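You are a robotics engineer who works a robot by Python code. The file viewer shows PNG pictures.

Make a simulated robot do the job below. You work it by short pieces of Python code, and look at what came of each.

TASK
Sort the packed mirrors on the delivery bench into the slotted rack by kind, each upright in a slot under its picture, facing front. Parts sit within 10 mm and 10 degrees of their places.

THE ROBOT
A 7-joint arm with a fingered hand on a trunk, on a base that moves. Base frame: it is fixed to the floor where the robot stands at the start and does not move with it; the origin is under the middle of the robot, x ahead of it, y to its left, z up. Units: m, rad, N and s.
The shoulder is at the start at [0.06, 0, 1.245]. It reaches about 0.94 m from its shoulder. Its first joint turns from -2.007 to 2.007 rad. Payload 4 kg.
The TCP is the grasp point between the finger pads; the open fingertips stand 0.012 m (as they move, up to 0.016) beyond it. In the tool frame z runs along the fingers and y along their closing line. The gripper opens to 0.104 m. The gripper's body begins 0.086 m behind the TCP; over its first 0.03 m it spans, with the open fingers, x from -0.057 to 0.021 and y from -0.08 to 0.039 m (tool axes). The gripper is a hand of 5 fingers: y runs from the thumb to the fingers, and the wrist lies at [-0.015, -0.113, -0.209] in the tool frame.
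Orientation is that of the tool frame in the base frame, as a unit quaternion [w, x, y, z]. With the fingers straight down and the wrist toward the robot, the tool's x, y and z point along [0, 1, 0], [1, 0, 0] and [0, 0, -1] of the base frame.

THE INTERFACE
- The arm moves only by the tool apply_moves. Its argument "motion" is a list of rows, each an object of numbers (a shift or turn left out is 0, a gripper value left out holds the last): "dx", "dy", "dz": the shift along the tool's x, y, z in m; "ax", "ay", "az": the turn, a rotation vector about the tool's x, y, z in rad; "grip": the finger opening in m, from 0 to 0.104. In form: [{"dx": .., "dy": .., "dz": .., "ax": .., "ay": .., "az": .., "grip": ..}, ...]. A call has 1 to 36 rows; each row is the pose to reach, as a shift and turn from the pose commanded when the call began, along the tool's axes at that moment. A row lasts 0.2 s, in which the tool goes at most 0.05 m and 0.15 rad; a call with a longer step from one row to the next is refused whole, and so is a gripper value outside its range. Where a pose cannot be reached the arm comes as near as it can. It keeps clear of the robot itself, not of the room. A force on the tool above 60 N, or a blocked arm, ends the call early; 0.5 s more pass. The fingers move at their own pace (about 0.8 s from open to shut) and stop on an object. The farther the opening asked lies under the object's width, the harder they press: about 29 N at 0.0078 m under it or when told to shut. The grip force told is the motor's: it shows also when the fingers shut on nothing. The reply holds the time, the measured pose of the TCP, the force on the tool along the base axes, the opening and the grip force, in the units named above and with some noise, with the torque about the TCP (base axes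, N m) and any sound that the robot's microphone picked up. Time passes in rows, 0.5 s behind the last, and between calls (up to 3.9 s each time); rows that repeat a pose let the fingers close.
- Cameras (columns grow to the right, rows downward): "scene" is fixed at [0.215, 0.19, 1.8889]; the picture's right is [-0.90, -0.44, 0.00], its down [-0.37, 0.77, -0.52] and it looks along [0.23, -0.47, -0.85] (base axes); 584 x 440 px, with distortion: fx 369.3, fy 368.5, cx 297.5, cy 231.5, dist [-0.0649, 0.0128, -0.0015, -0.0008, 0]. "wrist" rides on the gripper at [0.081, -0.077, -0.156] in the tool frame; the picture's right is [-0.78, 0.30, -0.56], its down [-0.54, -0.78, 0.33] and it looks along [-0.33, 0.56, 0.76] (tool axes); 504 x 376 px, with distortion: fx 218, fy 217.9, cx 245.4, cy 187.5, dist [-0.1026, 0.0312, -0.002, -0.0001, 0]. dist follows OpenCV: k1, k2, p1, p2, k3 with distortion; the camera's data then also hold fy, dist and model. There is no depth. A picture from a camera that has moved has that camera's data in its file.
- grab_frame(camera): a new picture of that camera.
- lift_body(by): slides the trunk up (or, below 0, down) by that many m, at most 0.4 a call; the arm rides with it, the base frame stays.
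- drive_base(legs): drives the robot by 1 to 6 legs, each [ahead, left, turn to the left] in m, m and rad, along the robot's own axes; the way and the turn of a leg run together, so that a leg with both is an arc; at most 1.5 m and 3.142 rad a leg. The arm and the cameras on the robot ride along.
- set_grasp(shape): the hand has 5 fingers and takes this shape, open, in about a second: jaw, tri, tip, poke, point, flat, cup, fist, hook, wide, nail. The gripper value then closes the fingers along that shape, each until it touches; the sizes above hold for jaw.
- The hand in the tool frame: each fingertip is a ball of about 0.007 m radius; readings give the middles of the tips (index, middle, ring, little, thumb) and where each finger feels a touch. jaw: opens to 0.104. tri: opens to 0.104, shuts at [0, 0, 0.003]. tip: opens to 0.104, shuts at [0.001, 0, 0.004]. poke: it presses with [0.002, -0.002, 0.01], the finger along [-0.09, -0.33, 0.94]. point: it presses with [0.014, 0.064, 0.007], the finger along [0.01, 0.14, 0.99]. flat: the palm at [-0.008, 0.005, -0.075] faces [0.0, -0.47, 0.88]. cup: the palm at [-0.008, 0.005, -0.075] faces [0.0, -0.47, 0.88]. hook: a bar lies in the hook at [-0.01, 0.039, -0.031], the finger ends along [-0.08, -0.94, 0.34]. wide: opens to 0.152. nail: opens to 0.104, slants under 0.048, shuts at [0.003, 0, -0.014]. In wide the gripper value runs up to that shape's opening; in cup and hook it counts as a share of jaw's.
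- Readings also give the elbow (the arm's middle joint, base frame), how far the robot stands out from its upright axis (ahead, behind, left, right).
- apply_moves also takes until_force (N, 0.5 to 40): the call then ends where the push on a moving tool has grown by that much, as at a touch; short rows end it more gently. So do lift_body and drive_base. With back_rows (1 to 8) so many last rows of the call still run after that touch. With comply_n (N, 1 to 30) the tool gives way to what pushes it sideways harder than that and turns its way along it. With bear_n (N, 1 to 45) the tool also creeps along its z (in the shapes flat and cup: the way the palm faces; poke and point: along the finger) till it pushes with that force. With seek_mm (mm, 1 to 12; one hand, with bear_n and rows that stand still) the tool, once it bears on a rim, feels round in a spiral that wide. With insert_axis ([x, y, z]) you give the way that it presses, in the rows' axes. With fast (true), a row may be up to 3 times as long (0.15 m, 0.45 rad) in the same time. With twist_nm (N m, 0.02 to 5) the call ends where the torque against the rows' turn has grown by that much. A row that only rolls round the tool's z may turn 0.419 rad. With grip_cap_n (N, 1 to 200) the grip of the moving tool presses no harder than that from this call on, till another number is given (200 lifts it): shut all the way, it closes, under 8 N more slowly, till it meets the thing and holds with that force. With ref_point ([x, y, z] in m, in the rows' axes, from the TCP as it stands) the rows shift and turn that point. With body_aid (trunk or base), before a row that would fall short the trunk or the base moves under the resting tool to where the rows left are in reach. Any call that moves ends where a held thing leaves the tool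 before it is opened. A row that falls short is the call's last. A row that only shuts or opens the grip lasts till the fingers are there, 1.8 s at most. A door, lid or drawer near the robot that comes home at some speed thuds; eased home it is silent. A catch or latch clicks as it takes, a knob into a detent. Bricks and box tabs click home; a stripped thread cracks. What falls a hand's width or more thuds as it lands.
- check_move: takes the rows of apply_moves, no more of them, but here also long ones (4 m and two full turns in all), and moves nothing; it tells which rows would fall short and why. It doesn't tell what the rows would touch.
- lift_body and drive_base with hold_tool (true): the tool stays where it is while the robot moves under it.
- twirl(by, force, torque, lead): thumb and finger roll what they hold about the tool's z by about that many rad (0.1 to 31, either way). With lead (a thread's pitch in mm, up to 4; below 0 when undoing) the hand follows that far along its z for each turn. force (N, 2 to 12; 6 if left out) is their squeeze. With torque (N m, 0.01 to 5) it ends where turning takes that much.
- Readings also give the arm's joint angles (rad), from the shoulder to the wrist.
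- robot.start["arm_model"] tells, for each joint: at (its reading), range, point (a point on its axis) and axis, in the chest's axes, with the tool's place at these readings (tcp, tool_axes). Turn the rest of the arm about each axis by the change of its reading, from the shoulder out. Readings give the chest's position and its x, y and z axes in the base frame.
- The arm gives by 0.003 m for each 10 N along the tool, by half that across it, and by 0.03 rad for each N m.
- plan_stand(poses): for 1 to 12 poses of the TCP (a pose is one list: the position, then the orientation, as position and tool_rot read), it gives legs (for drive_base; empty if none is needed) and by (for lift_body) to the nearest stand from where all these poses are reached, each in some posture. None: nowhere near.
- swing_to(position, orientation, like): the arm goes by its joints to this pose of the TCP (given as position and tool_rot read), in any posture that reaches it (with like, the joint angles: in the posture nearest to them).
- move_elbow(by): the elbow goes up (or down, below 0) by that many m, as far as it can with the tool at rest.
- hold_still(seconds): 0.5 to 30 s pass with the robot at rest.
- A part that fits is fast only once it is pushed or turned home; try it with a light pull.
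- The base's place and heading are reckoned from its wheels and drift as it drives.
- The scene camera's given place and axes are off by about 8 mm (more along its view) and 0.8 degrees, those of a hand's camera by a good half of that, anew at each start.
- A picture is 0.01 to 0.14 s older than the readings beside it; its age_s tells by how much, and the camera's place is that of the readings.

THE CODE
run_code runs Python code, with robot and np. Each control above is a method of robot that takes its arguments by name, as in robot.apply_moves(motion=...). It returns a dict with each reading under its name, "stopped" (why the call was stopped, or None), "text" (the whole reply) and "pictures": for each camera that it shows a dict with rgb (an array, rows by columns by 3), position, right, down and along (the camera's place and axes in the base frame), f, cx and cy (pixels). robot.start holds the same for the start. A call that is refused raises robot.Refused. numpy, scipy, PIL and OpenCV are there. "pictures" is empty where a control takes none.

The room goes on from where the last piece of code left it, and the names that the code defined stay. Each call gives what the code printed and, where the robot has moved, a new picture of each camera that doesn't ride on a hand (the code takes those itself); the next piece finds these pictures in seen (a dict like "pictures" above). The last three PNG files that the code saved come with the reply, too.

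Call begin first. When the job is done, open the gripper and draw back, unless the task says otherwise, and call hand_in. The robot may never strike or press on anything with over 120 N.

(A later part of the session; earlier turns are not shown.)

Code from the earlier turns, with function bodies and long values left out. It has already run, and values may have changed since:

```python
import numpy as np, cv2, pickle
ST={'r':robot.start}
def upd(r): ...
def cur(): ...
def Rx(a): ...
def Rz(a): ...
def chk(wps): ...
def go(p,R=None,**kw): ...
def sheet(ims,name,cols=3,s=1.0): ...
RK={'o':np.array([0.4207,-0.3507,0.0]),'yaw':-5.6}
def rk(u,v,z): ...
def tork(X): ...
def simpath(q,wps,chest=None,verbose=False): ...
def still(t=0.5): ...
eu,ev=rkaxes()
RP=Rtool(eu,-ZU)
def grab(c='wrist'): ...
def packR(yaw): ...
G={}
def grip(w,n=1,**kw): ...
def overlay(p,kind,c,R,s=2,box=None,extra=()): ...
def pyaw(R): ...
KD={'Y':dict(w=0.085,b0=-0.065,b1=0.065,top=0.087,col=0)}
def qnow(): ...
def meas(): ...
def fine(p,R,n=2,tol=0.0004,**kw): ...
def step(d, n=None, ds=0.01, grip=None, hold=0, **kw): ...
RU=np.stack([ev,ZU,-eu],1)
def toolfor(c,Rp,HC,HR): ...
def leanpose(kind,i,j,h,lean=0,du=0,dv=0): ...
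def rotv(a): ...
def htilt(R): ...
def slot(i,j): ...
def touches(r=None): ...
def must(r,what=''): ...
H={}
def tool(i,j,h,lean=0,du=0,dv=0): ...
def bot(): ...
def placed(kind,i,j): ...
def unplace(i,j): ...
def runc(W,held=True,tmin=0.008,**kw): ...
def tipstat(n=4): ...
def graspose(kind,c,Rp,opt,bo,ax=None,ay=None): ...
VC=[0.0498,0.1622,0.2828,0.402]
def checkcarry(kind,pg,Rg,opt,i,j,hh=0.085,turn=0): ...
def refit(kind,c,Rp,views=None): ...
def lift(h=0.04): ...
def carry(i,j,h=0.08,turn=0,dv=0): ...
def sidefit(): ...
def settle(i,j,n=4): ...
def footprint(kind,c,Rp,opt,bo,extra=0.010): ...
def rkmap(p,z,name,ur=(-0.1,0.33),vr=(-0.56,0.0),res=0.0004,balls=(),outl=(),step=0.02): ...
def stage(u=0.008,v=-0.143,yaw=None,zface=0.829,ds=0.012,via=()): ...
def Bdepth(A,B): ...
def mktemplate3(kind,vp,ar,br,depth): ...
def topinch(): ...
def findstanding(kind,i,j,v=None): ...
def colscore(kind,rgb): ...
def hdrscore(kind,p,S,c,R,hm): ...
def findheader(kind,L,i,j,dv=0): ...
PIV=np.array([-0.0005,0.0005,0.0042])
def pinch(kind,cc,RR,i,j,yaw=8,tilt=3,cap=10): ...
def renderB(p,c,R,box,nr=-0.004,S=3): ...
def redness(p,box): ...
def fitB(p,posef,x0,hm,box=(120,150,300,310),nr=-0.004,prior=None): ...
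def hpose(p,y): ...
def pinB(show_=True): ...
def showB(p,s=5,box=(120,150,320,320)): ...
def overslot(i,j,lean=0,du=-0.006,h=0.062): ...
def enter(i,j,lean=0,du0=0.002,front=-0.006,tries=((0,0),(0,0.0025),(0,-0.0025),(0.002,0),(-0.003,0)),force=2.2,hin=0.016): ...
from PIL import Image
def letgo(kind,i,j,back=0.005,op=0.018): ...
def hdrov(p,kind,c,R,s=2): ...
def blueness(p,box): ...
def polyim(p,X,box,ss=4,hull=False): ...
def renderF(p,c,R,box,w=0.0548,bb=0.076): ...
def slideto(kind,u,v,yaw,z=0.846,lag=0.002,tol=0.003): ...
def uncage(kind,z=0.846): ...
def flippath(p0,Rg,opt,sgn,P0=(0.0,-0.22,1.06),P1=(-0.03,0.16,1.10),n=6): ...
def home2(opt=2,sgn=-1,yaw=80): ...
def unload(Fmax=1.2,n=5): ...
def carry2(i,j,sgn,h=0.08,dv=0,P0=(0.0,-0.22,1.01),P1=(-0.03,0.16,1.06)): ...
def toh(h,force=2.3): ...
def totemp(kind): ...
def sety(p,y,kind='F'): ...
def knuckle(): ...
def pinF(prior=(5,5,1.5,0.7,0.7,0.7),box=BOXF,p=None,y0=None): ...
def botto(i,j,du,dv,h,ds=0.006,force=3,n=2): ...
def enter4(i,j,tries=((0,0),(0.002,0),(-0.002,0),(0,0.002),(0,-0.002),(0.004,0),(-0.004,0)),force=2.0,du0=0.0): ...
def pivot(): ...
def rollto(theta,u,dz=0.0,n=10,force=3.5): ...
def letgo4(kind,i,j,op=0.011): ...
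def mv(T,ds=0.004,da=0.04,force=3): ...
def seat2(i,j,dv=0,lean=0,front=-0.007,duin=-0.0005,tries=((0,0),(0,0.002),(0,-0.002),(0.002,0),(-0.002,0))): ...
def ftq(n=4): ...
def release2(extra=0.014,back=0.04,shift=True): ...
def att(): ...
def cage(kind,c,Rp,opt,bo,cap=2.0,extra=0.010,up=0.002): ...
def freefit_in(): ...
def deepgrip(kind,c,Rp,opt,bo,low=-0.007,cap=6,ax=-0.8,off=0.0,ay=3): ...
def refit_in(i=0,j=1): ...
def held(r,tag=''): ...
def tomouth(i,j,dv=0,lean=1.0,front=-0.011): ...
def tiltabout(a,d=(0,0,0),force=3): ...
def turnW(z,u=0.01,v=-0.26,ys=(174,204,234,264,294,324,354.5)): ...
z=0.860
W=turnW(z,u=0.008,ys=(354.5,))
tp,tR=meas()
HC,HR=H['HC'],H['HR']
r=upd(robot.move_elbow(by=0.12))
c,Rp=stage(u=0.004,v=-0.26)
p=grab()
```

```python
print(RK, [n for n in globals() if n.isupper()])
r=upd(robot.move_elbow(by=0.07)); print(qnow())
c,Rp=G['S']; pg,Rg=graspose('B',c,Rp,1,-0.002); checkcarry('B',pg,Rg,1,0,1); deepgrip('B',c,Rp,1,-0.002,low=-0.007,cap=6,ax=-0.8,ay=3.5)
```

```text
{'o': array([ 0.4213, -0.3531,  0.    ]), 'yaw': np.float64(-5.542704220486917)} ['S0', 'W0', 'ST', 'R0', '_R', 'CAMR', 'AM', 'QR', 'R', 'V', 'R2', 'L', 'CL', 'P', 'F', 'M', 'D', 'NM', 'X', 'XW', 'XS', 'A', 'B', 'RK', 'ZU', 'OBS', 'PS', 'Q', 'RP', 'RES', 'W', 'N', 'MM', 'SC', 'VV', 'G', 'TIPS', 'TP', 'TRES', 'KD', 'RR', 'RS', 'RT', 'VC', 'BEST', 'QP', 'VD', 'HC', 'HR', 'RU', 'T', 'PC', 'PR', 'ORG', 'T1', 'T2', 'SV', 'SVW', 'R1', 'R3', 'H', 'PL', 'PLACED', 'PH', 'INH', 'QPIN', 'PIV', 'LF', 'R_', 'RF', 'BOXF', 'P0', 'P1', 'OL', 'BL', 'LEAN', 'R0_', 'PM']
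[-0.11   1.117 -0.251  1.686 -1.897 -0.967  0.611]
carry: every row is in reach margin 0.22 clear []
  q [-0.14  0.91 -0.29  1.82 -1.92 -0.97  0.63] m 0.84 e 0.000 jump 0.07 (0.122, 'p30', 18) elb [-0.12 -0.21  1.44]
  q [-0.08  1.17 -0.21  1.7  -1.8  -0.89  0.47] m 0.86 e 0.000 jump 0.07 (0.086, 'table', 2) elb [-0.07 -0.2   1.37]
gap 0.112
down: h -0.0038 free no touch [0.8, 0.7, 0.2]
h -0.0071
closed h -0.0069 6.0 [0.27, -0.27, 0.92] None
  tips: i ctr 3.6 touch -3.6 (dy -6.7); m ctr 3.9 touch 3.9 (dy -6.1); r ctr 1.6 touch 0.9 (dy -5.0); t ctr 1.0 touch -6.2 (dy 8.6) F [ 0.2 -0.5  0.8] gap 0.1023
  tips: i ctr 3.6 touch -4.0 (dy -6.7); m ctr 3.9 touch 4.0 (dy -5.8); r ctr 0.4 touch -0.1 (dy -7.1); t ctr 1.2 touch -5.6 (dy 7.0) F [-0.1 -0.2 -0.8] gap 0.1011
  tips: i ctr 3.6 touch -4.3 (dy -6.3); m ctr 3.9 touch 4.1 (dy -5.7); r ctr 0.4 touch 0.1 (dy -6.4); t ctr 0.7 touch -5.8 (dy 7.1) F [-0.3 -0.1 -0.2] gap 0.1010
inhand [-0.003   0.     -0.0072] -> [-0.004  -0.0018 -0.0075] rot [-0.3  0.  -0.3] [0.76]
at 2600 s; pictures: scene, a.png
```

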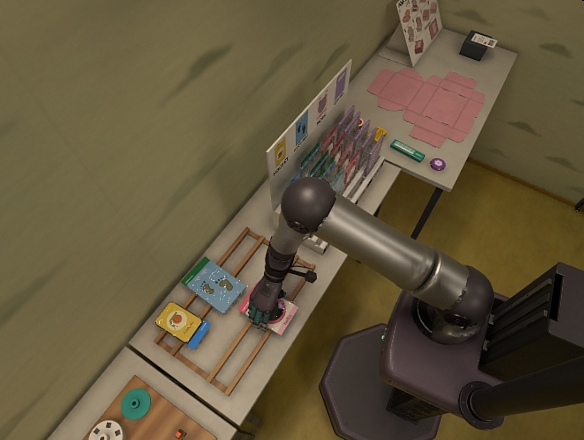

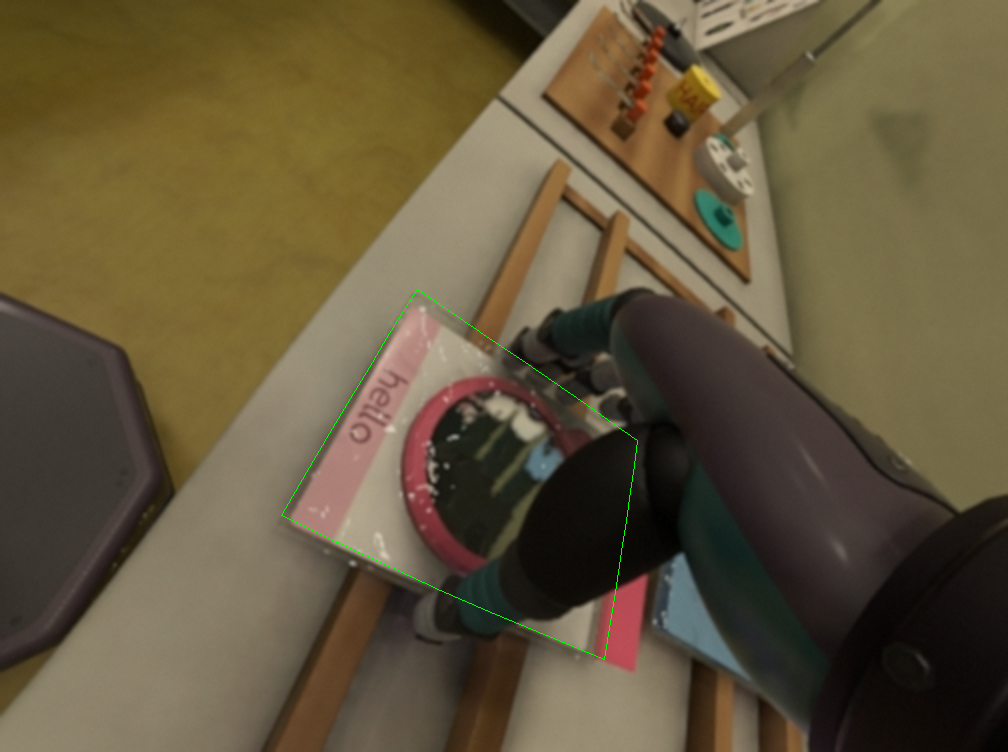

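```python
pl=lift(0.04); REF=(H['HC'].copy(),H['HR'].copy()); p=carry(0,1); tp,tR=meas(); print(bot()-slot(0,1),att())
sheet([overlay(pl,'B',pl['tp']+pl['tR']@REF[0],pl['tR']@REF[1]).crop([200,230,720,720]),overlay(p,'B',tp+tR@REF[0],tR@REF[1]).crop([200,230,720,720])],'a.png',cols=2,s=1.5)
```

```text
inhand [-0.004  -0.0018 -0.0075] -> [-0.004  -0.0022 -0.0077] rot [-0.5 -0.1 -0.1] [0.75]
touch: [[0.0058, 0.0484, -0.0041], [-0.0106, 0.0493, 0.0037], [-0.0276, 0.0489, -0.0003], -, [0.0005, -0.0523, -0.0046]] [0.2, 0.0, -0.2]
inhand [-0.004  -0.0018 -0.0075] -> [-0.0024 -0.0033 -0.0087] rot [-0.3 -0.4  0.2] [0.58]
  tips: i ctr 3.6 touch -4.3 (dy -7.5); m ctr 4.1 touch 4.2 (dy -6.5); r ctr 0.5 touch 1.1 (dy -5.3); t ctr 0.8 touch -5.8 (dy 7.3) F [ 0.2 -0.3 -0.8] gap 0.1017
[-0.0109  0.0033  0.0814] [ 0.2 -0.7  0.1]
at 2611 s; pictures: scene, a.png
```

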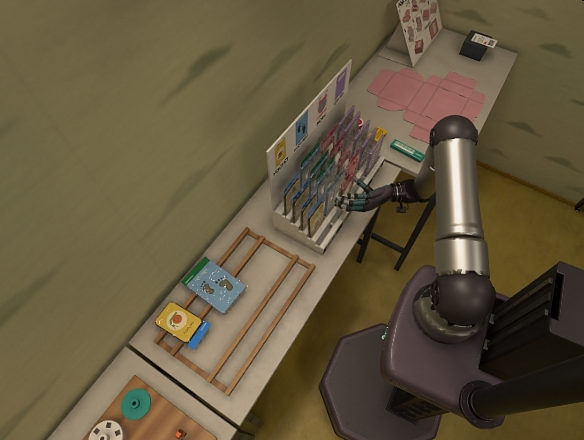

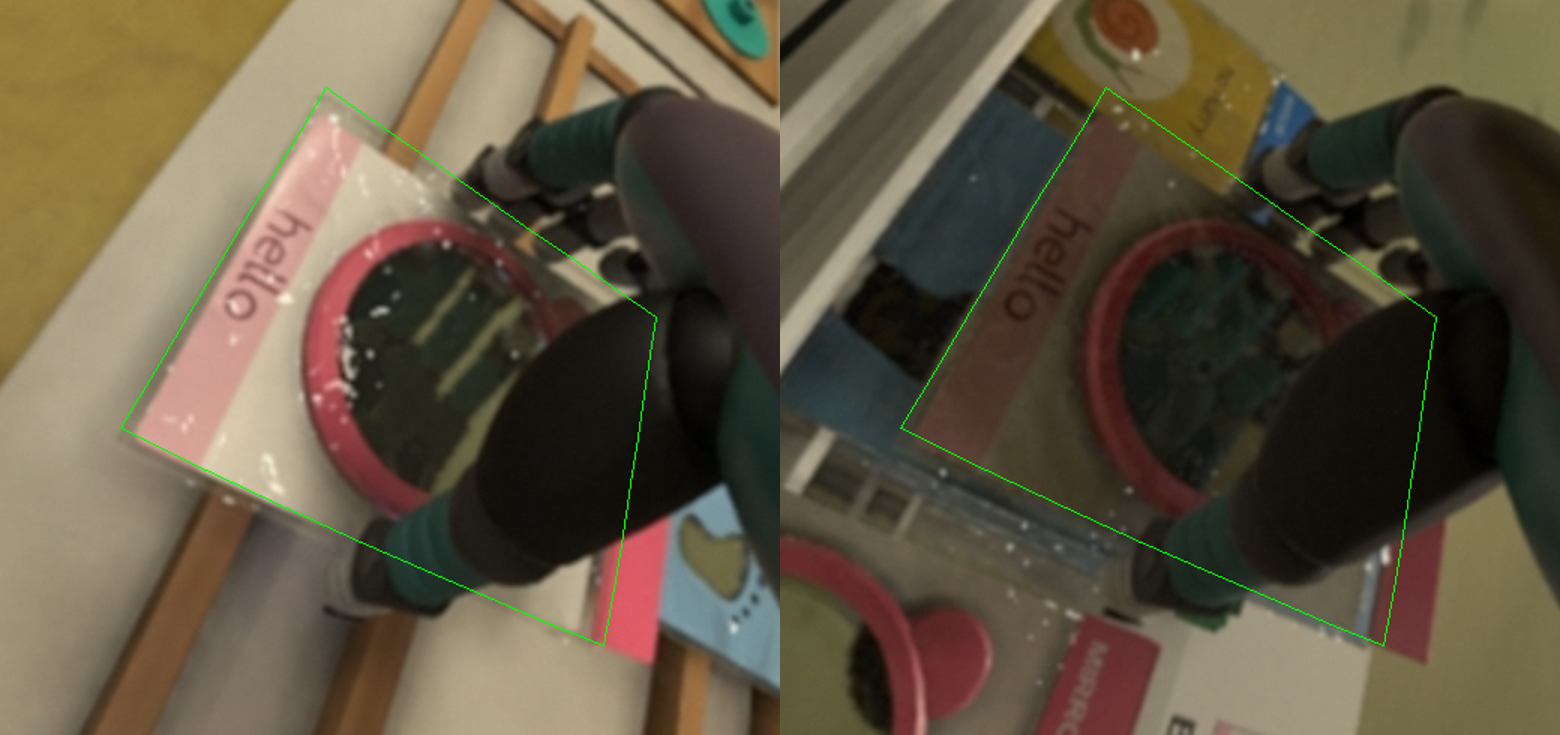

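```python
H['HC'],H['HR']=REF[0].copy(),REF[1].copy()
def shiftof(p,p0,box):
    f=lambda q:cv2.GaussianBlur(np.log(q['rgb'][...,1].astype(np.float32)+8),(0,0),0.7)-cv2.GaussianBlur(np.log(q['rgb'][...,1].astype(np.float32)+8),(0,0),3.0)
    a,b=f(p0),f(p); x0,y0,x1,y1=box; m=6; s=4
    T=cv2.resize(a[y0:y1,x0:x1],None,fx=s,fy=s,interpolation=cv2.INTER_CUBIC); S=cv2.resize(b[y0-m:y1+m,x0-m:x1+m],None,fx=s,fy=s,interpolation=cv2.INTER_CUBIC)
    M=cv2.matchTemplate(S,T,cv2.TM_CCOEFF_NORMED); _,mx,_,loc=cv2.minMaxLoc(M); return np.array(loc)/s-m,round(mx,2)
def creep(i,j,box,dv=0,lean=0.5,front=-0.010,h=0.041,umax=0.003,thr=0.7):
    r=held(go(*tool(i,j,0.060,lean,front,dv),ds=0.008,da=0.04,until_force=3)); still(0.5); fine(*tool(i,j,0.060,lean,front,dv),n=1,until_force=3); p0=grab()
    r=held(step([0,0,h-(bot()-slot(i,j))[2]],ds=0.003,until_force=2))
    if r['stopped']: raise RuntimeError('touch on the way down %s %s'%(bot()-slot(i,j),r['contact_force']))
    still(0.5); p1=grab(); print('down',bot()-slot(i,j),shiftof(p1,p0,box))
    for k in range(12):
        if (bot()-slot(i,j))[0]>umax: print('no wall felt'); break
        held(step(eu*0.0015)); r=still(0.7); p=grab(); d,mx=shiftof(p,p1,box); F=np.array(r['mean force']); print(' ',bot()-slot(i,j),d,mx,F)
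        if np.linalg.norm(d)>thr or F@eu<-0.8: print('wall'); break
    return p,p1
BOXB=(170,180,215,228)
p,p1=creep(0,1,BOXB); tp,tR=meas(); overlay(p,'B',tp+tR@H['HC'],tR@H['HR']).save('a.png')
```

```text
down [-0.01   -0.0019  0.0407] (array([0.25, 0.25]), 0.64)
  [-0.0081 -0.0018  0.0404] [0.   0.25] 0.98 [ 0.15 -0.28 -0.77]
  [-0.0063 -0.0022  0.0412] [0.25 0.  ] 0.94 [-0.2   0.17 -0.58]
  [-0.0053 -0.0028  0.0415] [0.   0.25] 0.92 [-0.05  0.23 -0.55]
  [-0.0036 -0.0023  0.039 ] [0.5 0. ] 0.95 [ 0.05 -0.2  -0.31]
  [-0.0026 -0.0022  0.0411] [0.25 0.  ] 0.96 [-0.21  0.28 -0.43]
  [-0.0021 -0.002   0.04  ] [ 0.25 -0.25] 0.94 [-0.26  0.05 -0.4 ]
  [ 0.0008 -0.0016  0.0396] [ 0.75 -1.  ] 0.92 [-0.09  0.3  -0.58]
wall
at 2625 s; pictures: scene, a.png
```

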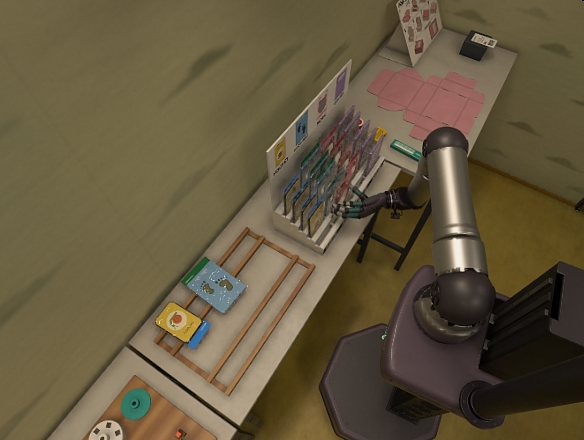

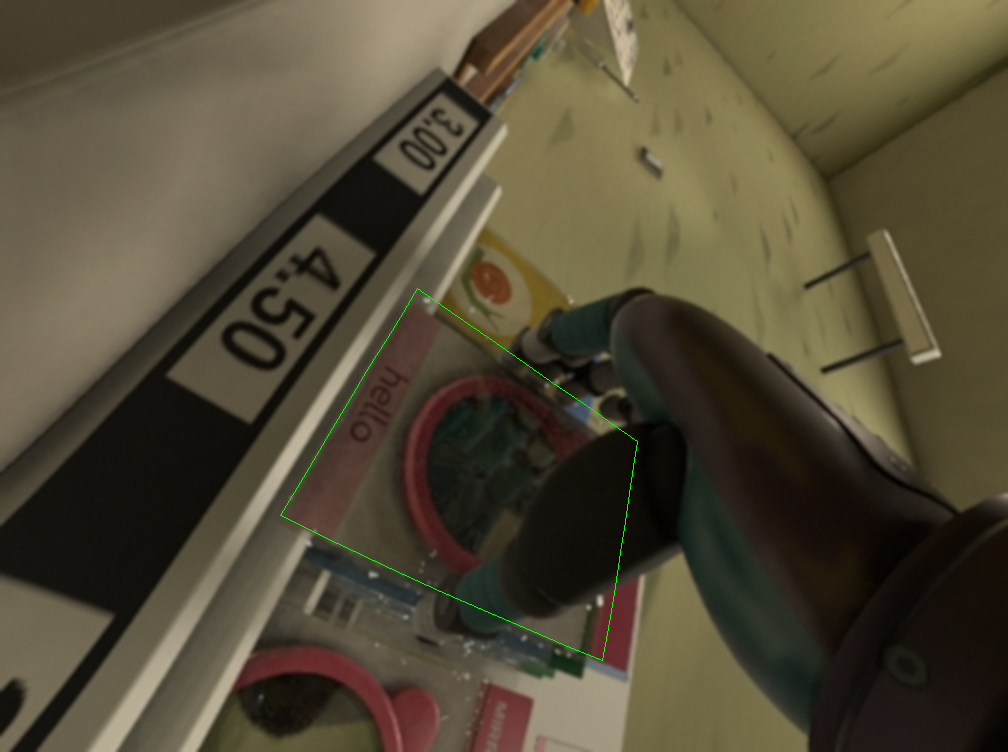

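```python
r=tiltabout(1.5,-eu*0.002+ev*0.001); r=still(0.5); print(bot()-slot(0,1),att(),r['mean force'])
r=held(step([0,0,-0.018],ds=0.0012,until_force=2)); r2=still(0.5); print(r['stopped'],bot()-slot(0,1),r2['mean force'],touches(r2))
p=grab(); print(shiftof(p,p1,(200,190,250,270)))
if not r['stopped']:
    for k in range(3):
        b=bot()-slot(0,1)
        r=held(step([0,0,-0.006-b[2]],ds=0.0015,until_force=2.0)); r2=still(0.5); b=bot()-slot(0,1); print(r['stopped'],b,r2['mean force'],touches(r2))
        if b[2]<0.001 or r2['mean force'][2]>0.3: break
p=grab(); tp,tR=meas(); overlay(p,'B',tp+tR@H['HC'],tR@H['HR']).save('a.png')
```

```text
[-0.0016 -0.0001  0.0417] [ 2.5 -0.  -0.1] [-0.23, 0.04, -0.49]
None [-0.0003  0.      0.0233] [0.19, -0.24, -0.33] touch: [[0.0056, 0.0481, -0.0036], [-0.0109, 0.0484, 0.0032], [-0.0263, 0.0479, 0.0014], -, [0.001, -0.054, -0.0046]]
(array([-0.25, -0.25]), 0.74)
stopped in row 19: the force on the tool changed by as much as was asked; the commanded pose now lies on the row's line, as far along as the tool got [-0.0006 -0.0003 -0.0016] [0.12, -0.09, -0.15] touch: [[0.006, 0.049, -0.0041], [-0.0114, 0.0479, 0.0042], [-0.0274, 0.0482, 0.0015], -, [0.0005, -0.0536, -0.0048]]
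at 2635 s; pictures: scene, a.png
```

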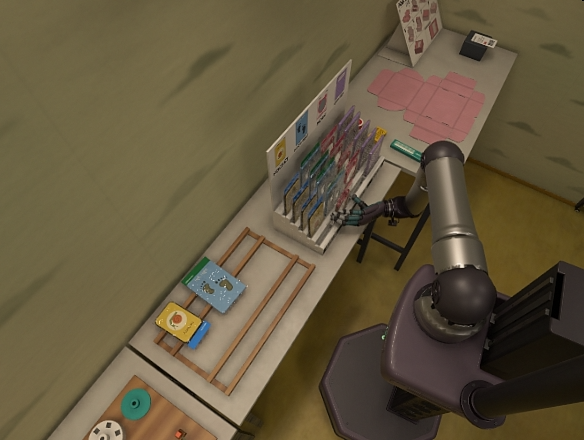

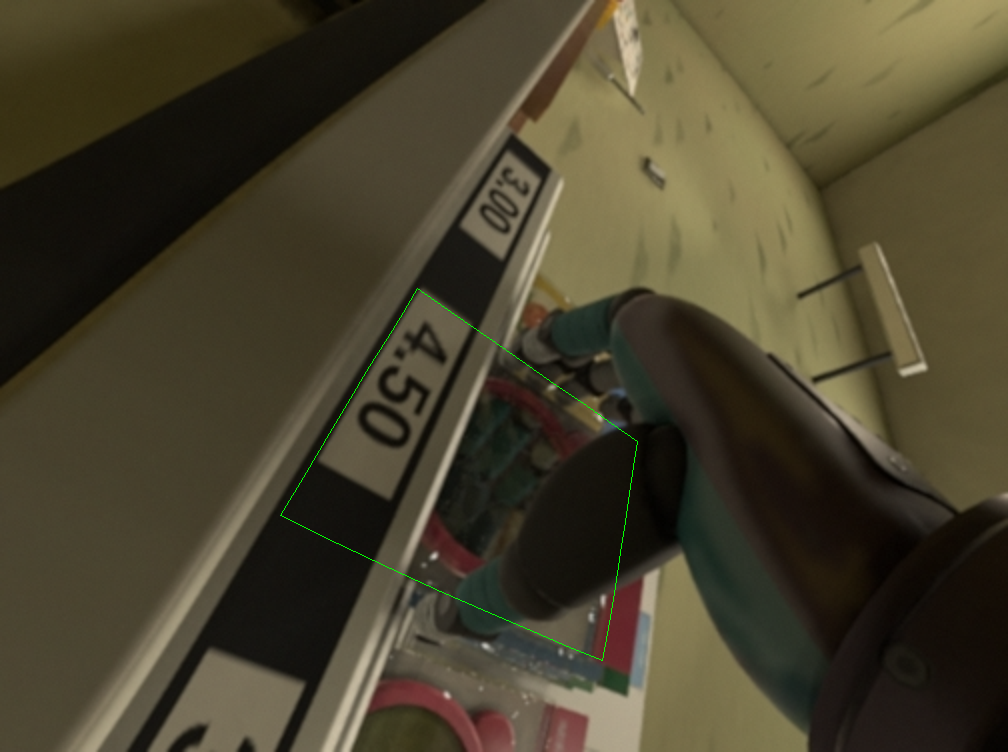

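```python
vt=bot()[1]; H['vtemp']=vt; release2(); placed('B',0,1); topinch(); cc,RR,L=findstanding('B',0,1,vt); cc,RR=findheader('B',L,0,1,vt-VC[1]); ST['L']=L
sheet([hdrov(p,'B',cc,RR) for p in L],'a.png',cols=2,s=0.9)
```

```text
open 0.1165 no touch
standing: pivot [0.0003 0.1603 0.9569] rot [ 2.5 -0.9 -0. ] [0.55 0.5 ]
header: lean -0.5 dv 0.0003 dz 0.0036 score 0.46 pivot [0.0012 0.1625 0.9611]
at 2652 s; pictures: scene, a.png
```

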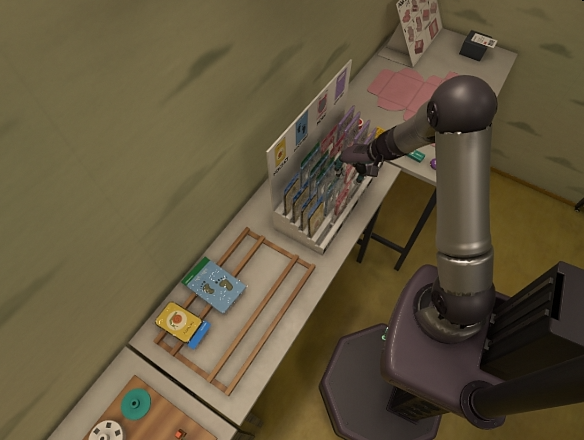

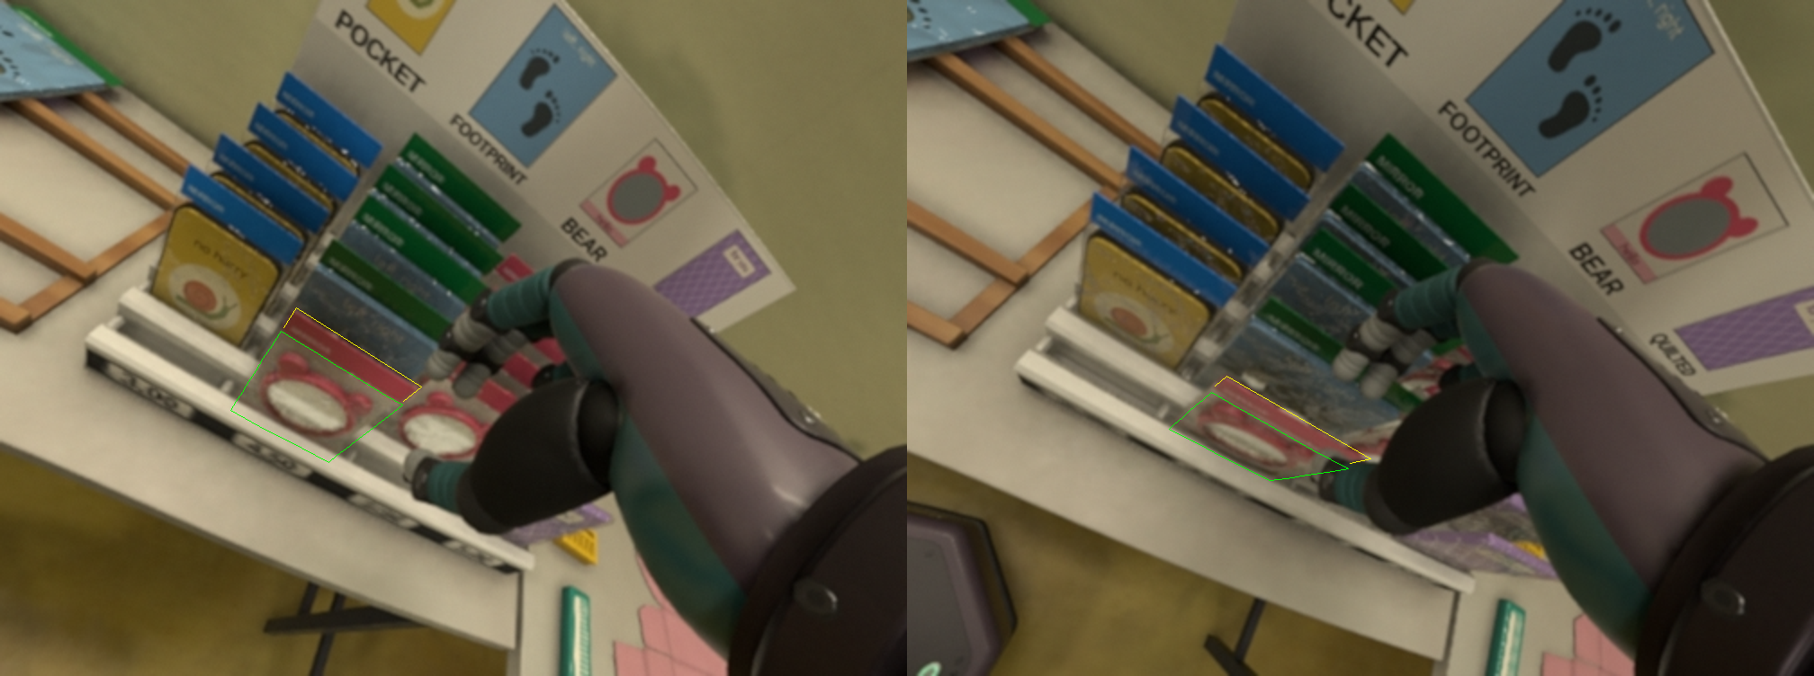

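```python
X=tork(cc+RR@KD['B']['org']); zp=slot(0,1)[2]+KD['B']['org'][1]-KD['B']['b0']; print(X,zp,PIV)
ST['piv']=np.array(PIV,float); Rt=rotv(28)@Rz(8)@RP; T=rk(X[0]-0.0025,X[1],zp)-Rt@PIV
grip(0.017)
W=[(T-eu*0.03+[0,0,0.07],Rt),(T-eu*0.004+[0,0,0.045],Rt),(T+[0,0,0.026],Rt)]
q,o=simpath(qnow(),W+[(T,Rt)],verbose=True); print(chk(W+[(T,Rt)])['text'][:200])
for w in W: r=must(go(*w,ds=0.012,da=0.06,until_force=3))
fine(*W[-1],until_force=3); r=still(0.7); print(pivot(),knuckle(),r['mean force'],touches(r),[tork(meas()[0]+meas()[1]@np.array(t)).round(4) for t in r['fingertips']] )
p=grab(); sheet([hdrov(p,'B',cc,RR,4).crop([500,500,1500,1300]),hdrov(p,'F',*leanpose('F',1,1,0,-1.5),4).crop([500,500,1500,1300])],'a.png',cols=2,s=0.8)
```

```text
[0.0012 0.1625 0.9611] 0.9575 [-0.0005  0.0005  0.0042]
  q [ 1.15  0.76 -0.08  2.01 -1.38 -1.08  0.35] m 0.64 e 0.000 jump 0.19 (0.091, 'p11', 2) elb [-0.27  0.07  1.49]
  q [ 1.11  0.84 -0.05  1.95 -1.31 -1.05  0.31] m 0.67 e 0.000 jump 0.04 (0.077, 'p11', 2) elb [-0.25  0.08  1.47]
  q [ 1.11  0.9  -0.05  1.92 -1.29 -1.05  0.28] m 0.73 e 0.000 jump 0.06 (0.062, 'p11', 2) elb [-0.24  0.09  1.45]
  q [ 1.11  0.98 -0.04  1.9  -1.26 -1.06  0.22] m 0.76 e 0.000 jump 0.08 (0.049, 'p01', 2) elb [-0.24  0.11  1.43]
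every row is in reach
fingertips at the last pose, as now bent (base frame): [[0.417, -0.506, 0.963], [0.417, -0.524, 0.964], [0.37, -0.538, 1.007], [0.367, -0.549, 1.014], [0.388, -0.517, 0.95]]
[-0.0028  0.1635  0.9846] 0.022786575868576613 [0.14, 0.19, -0.41] no touch [array([0.0091, 0.1513, 0.9922]), array([0.0105, 0.1701, 0.9917]), array([-0.0337,  0.1882,  1.036 ]), array([-0.0363,  0.1998,  1.0427]), array([-0.0195,  0.1648,  0.9776])]
at 2661 s; pictures: scene, a.png
```

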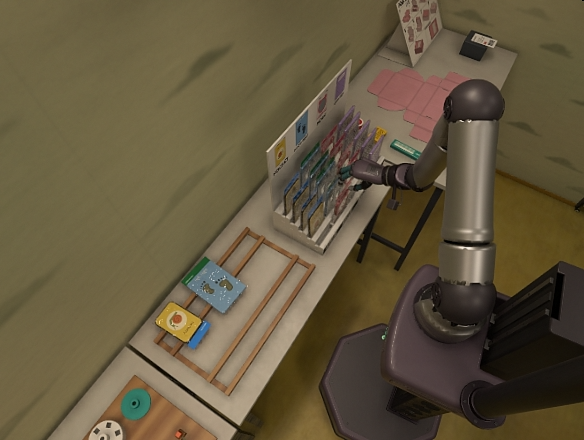

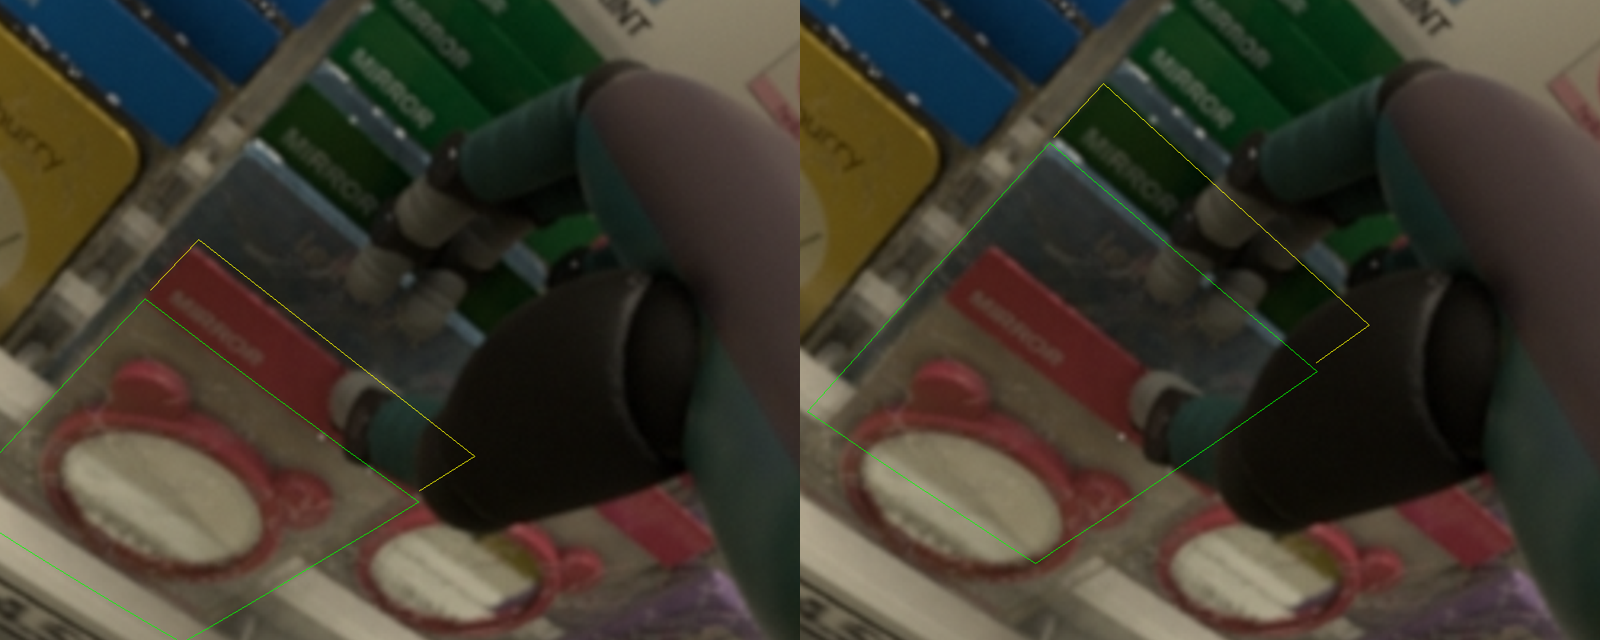

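```python
step(eu*0.0015,n=1)
r=must(step([0,0,zp-pivot()[2]-0.0005],ds=0.003,until_force=2.0,hold=1),'down'); r=still(0.5); print(pivot(),r['mean force'],touches(r))
grip(0.010); r=grip(0.0,1,grip_cap_n=5); r=still(); print('pinched',r['width'],r['grip_force'],r['mean force'],touches(r))
rollto(19,-0.007,0.0); rollto(10,-0.0135,0.0)
p=grab(); Image.fromarray(p['rgb']).resize((1008,752),Image.BICUBIC).save('a.png')
```

```text
[-0.0011  0.1607  0.9556] [0.01, -0.01, -0.29] no touch
pinched 0.0015 5.1 [-0.08, 0.26, -0.3] touch: [[0.0085, 0.0019, 0.0005], [-0.0079, -0.0005, 0.001], -, -, [0.0002, -0.0019, 0.0047]]
roll None pivot [-0.0072  0.163   0.955 ] tilt 19.1 knuckle 0.0259 [-0.13, -0.21, -0.26] touch: [[0.009, 0.0015, 0.0013], [-0.0081, 0.0006, 0.0017], -, -, [-0.0004, -0.0007, 0.0042]]
roll None pivot [-0.0121  0.162   0.9574] tilt 10.2 knuckle 0.0282 [0.17, -0.17, 0.25] touch: [[0.0094, 0.0023, 0.0029], [-0.0083, -0.0008, 0.0029], -, -, [-0.0005, -0.0012, 0.0028]]
at 2674 s; pictures: scene, a.png
```

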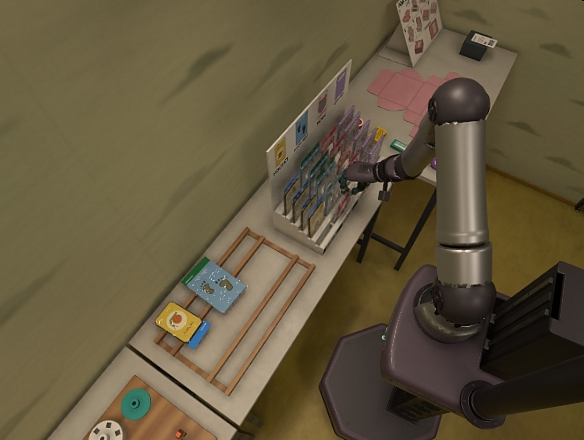

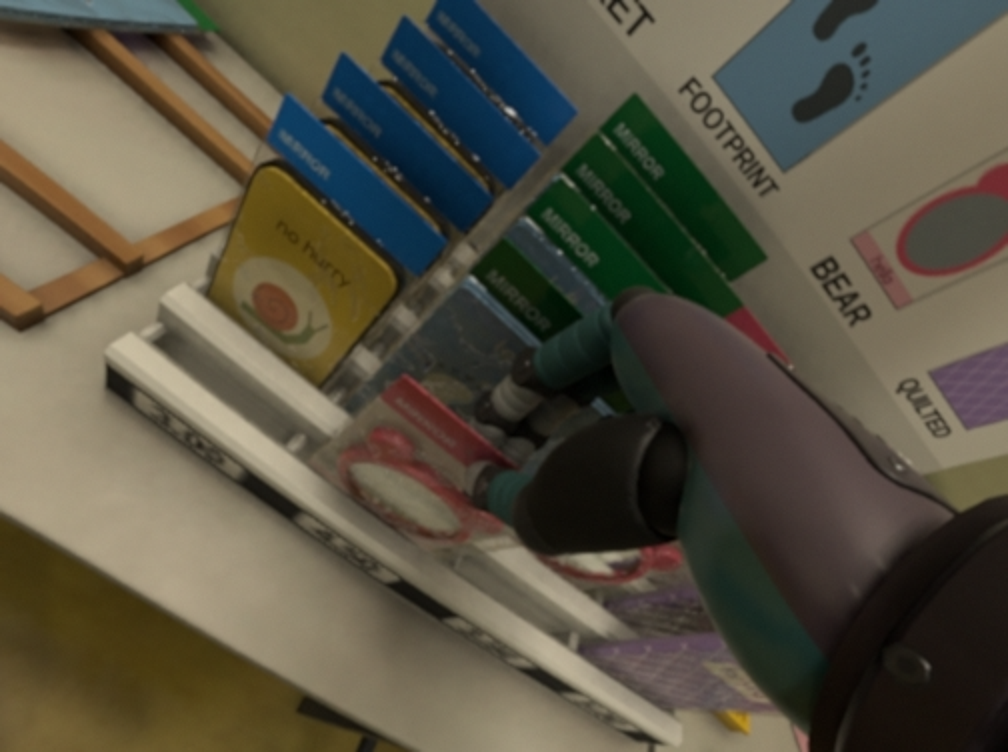

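```python
r=grip(0.0,1,grip_cap_n=10); r=still(0.5); tp,tR=meas(); Rk=RU@Rx(4.8)
pv=np.array(PIV,float)+[0,0,-0.0015]; ST['piv']=pv; H.clear(); H.update(kind='B',HR=tR.T@Rk); H['HC']=pv-H['HR']@KD['B']['org']; H['HR0']=H['HR'].copy(); print(bot()-slot(0,1))
unplace(0,1); must(step(Rk[:,1]*0.062,ds=0.004,until_force=3.5),'pull out'); r=still(1.0); print('out',r['mean force'],touches(r))
p=pinB(); showB(p).save('a.png'); print(att(), knuckle(), pivot(), htilt(meas()[1]))
```

```text
[-0.0003 -0.0001  0.0019]
out [0.31, -0.06, -0.69] touch: [[0.0089, 0.0006, 0.0031], [-0.0073, -0.0008, 0.0038], -, -, [0.0007, -0.0016, 0.0029]]
pinB [-1.7  3.7 -1.   1.   0.1 -0. ] 1087 bottom [-0.0104  0.1566  0.8758]
[ 3.1  3.8 -1. ] 0.022429871992255494 [-0.0181  0.1603  1.0195] 10.204057829303581
at 2680 s; pictures: scene, a.png
```

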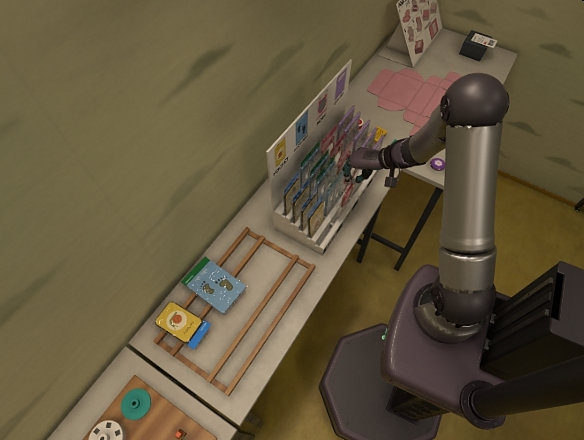

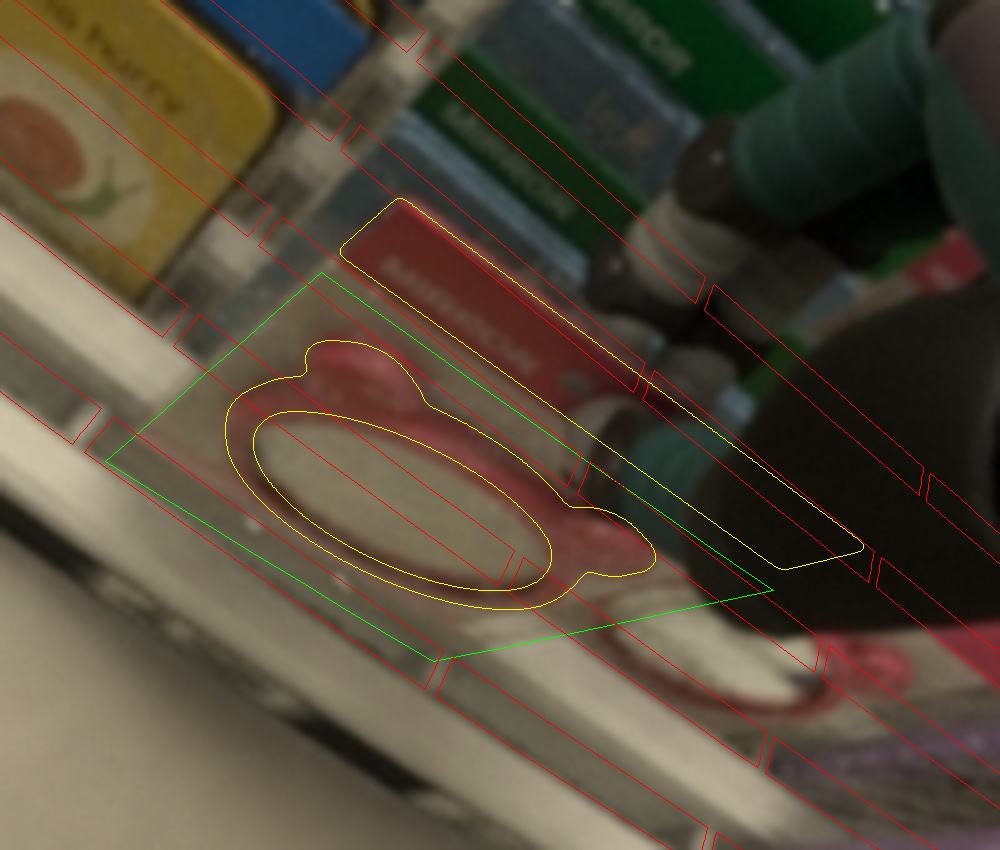

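```python
tp,tR=cur(); T=tool(0,2,0.062,3.0,-0.006); runc([T],ds=0.015,da=0.04,tmin=0.003); fine(*T,until_force=3); still(0.7); p=grab(); showB(p).save('a.png'); print(bot()-slot(0,2),att(),knuckle(),pivot(),htilt(meas()[1]))
```

```text
[-0.0061  0.0001  0.0616] [3.1 0.1 0.2] 0.02640250914373724 [-0.0139  0.2833  1.0189] 10.163039979822912
at 2684 s; pictures: scene, a.png
```

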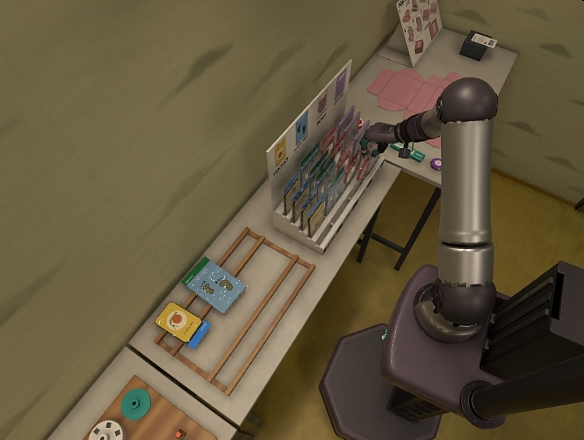

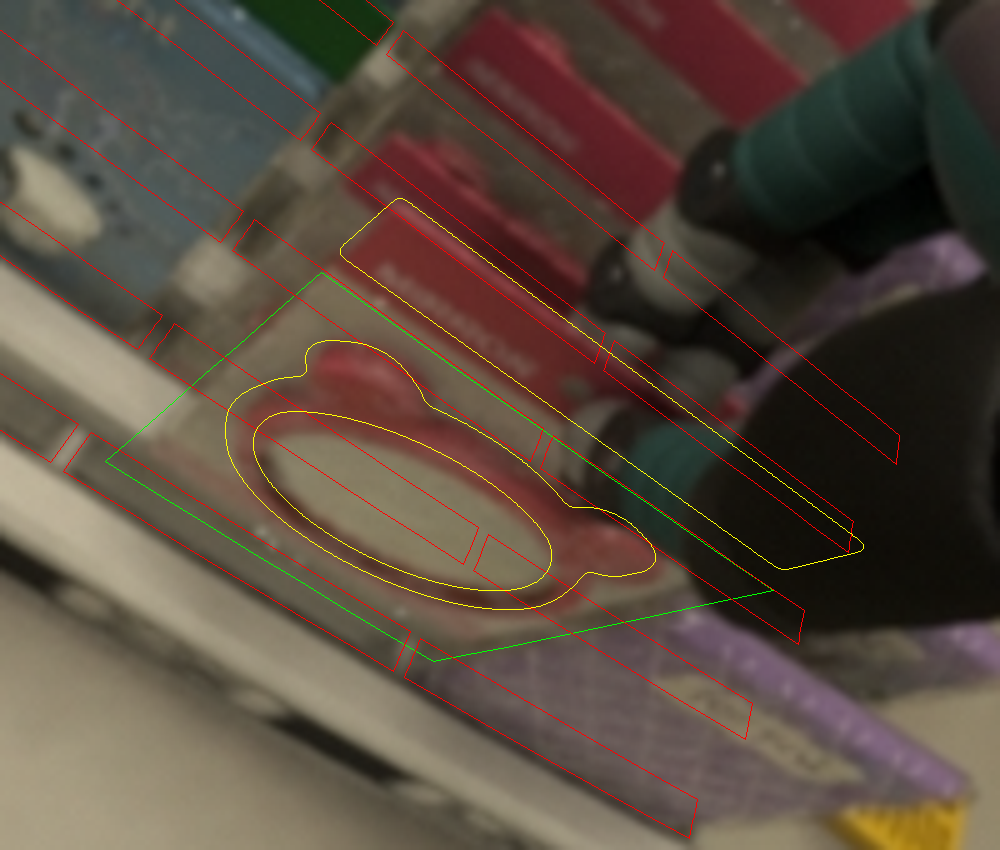

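```python
h=enter(0,2,lean=3,du0=0.001); r=still(0.7); print(r['mean force'],bot()-slot(0,2),pivot(),knuckle(),touches(r)); p=grab(); showB(p).save('a.png')
```

```text
try 0 0 [-0.0004  0.0026  0.0377] -> [0.0004 0.0025 0.0264] stopped [0.0, 1.0, 1.1]
try 0 0.0025 [0.     0.002  0.0409] -> [0.0021 0.0014 0.025 ] stopped [0.4, 0.0, 0.7]
try 0 -0.0025 [ 0.0003 -0.0009  0.0399] -> [ 0.0009 -0.0025  0.0149] free [0.2, -0.2, -0.5]
[-0.24, 0.03, -0.27] [ 0.001  -0.0025  0.0149] [-0.0061  0.2812  0.9722] 0.03434436046237263 touch: [[0.0103, 0.0009, 0.0031], [-0.008, -0.0002, 0.003], -, -, [-0.0002, -0.0019, 0.003]]
at 2703 s; pictures: scene, a.png
```

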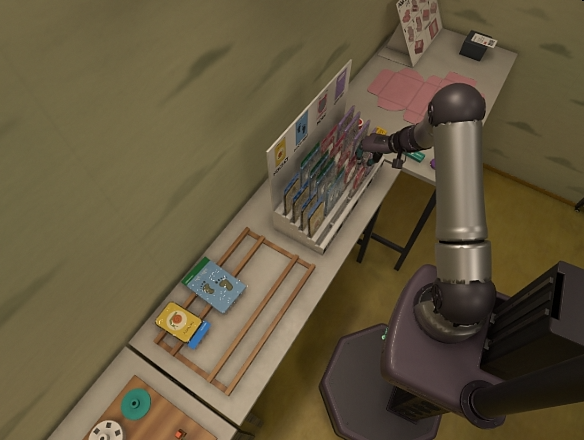

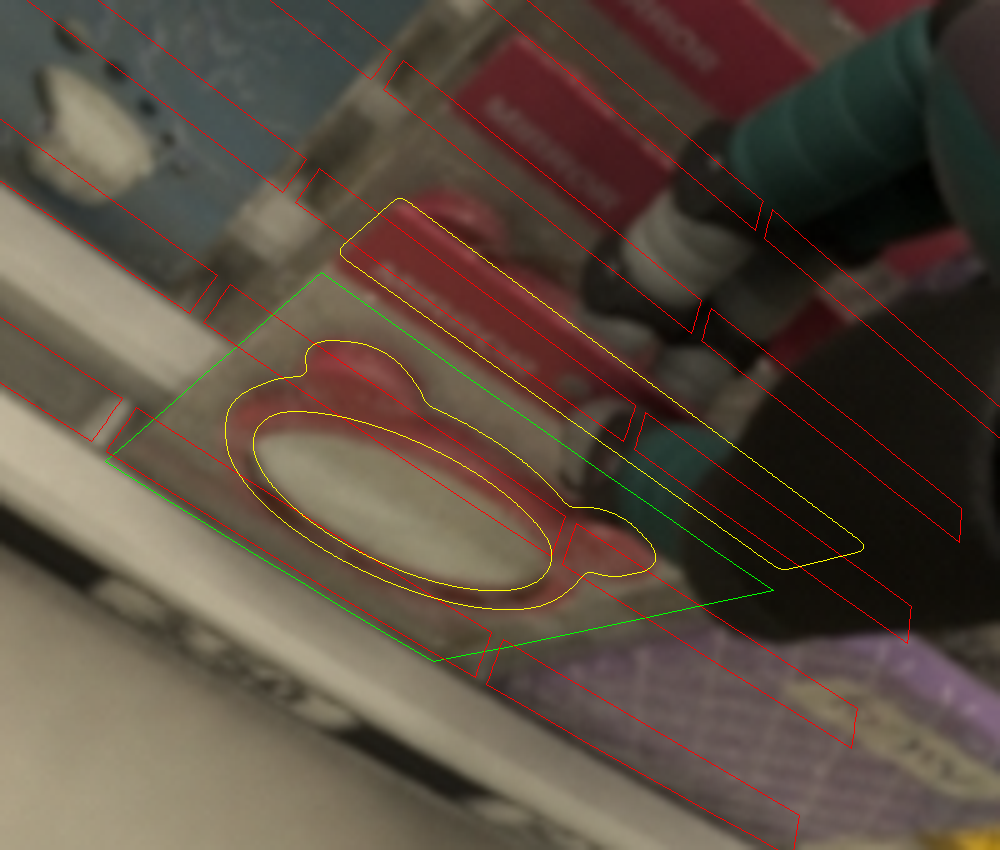

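```python
r=step(ev*0.003,ds=0.001,until_force=1.5); r=still(0.7); print(bot()-slot(0,2),r['mean force'])
h=settle(0,2)
if h<0.004:
    grip(0,1,grip_cap_n=6); u=slot(0,2)[0]; rollto(16,u-0.002,0.0003); rollto(22,u+0.003,0.0003)
p=grab(); Image.fromarray(p['rgb']).resize((1008,752),Image.BICUBIC).save('a.png'); print(pivot()-slot(0,2))
```

```text
[0.0005 0.0007 0.0155] [-0.14, -0.01, -0.63]
 settle [0.0005 0.0007 0.0155] [ 0.22  0.01 -0.41]
 settle [-0.0004  0.0009 -0.0002] [-0.02 -0.09  0.67]
settled [-0.0004  0.0009 -0.0002]
roll None pivot [-0.0014  0.284   0.9587] tilt 16.0 knuckle 0.0344 [-0.1, -0.11, -0.21] touch: [[0.0082, 0.0006, 0.0024], [-0.0087, 0.0006, 0.0024], -, -, [-0.0007, -0.002, 0.0052]]
roll None pivot [0.0037 0.2848 0.9583] tilt 22.2 knuckle 0.0344 [-0.55, 0.13, -0.75] touch: [[0.0087, 0.0022, 0.0025], [-0.009, 0.0, 0.0013], -, -, [-0.0007, -0.0023, 0.0055]]
[0.0037 0.002  0.1448]
at 2717 s; pictures: scene, a.png
```

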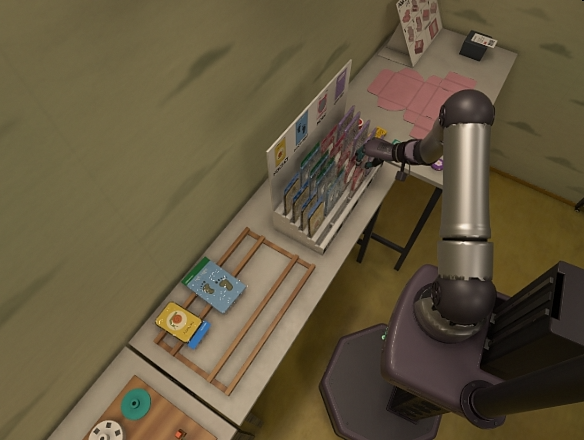

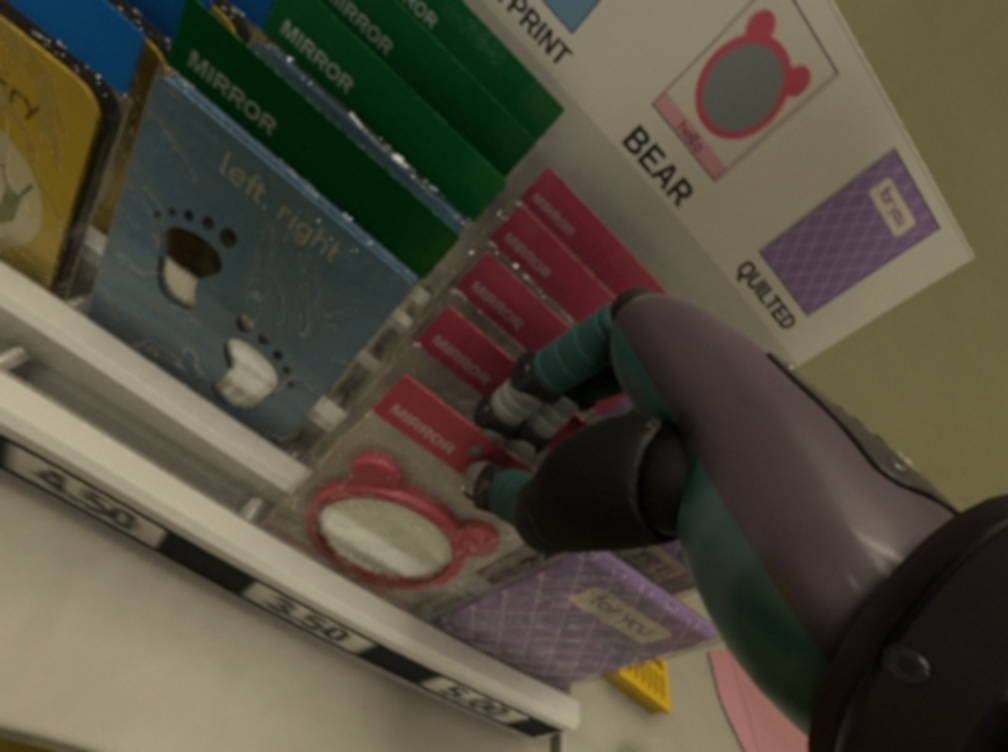

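```python
p=letgo4('B',0,2); still(); p2=grab()
for i in (0,1): c_,R_=findheader('B',[p,p2],i,2)
sheet([hdrov(q,'B',*leanpose('B',0,2,0)) for q in (p,p2)],'a.png',cols=2,s=0.9)
```

```text
open 0.0111 [0.27, 0.16, 0.14] no touch
header: lean -2.7 dv 0.0019 dz -0.0005 score 0.44 pivot [0.006  0.2847 0.9569]
header: lean -1.0 dv -0.0006 dz 0.0003 score 0.43 pivot [0.0343 0.2822 0.9758]
at 2724 s; pictures: scene, a.png
```

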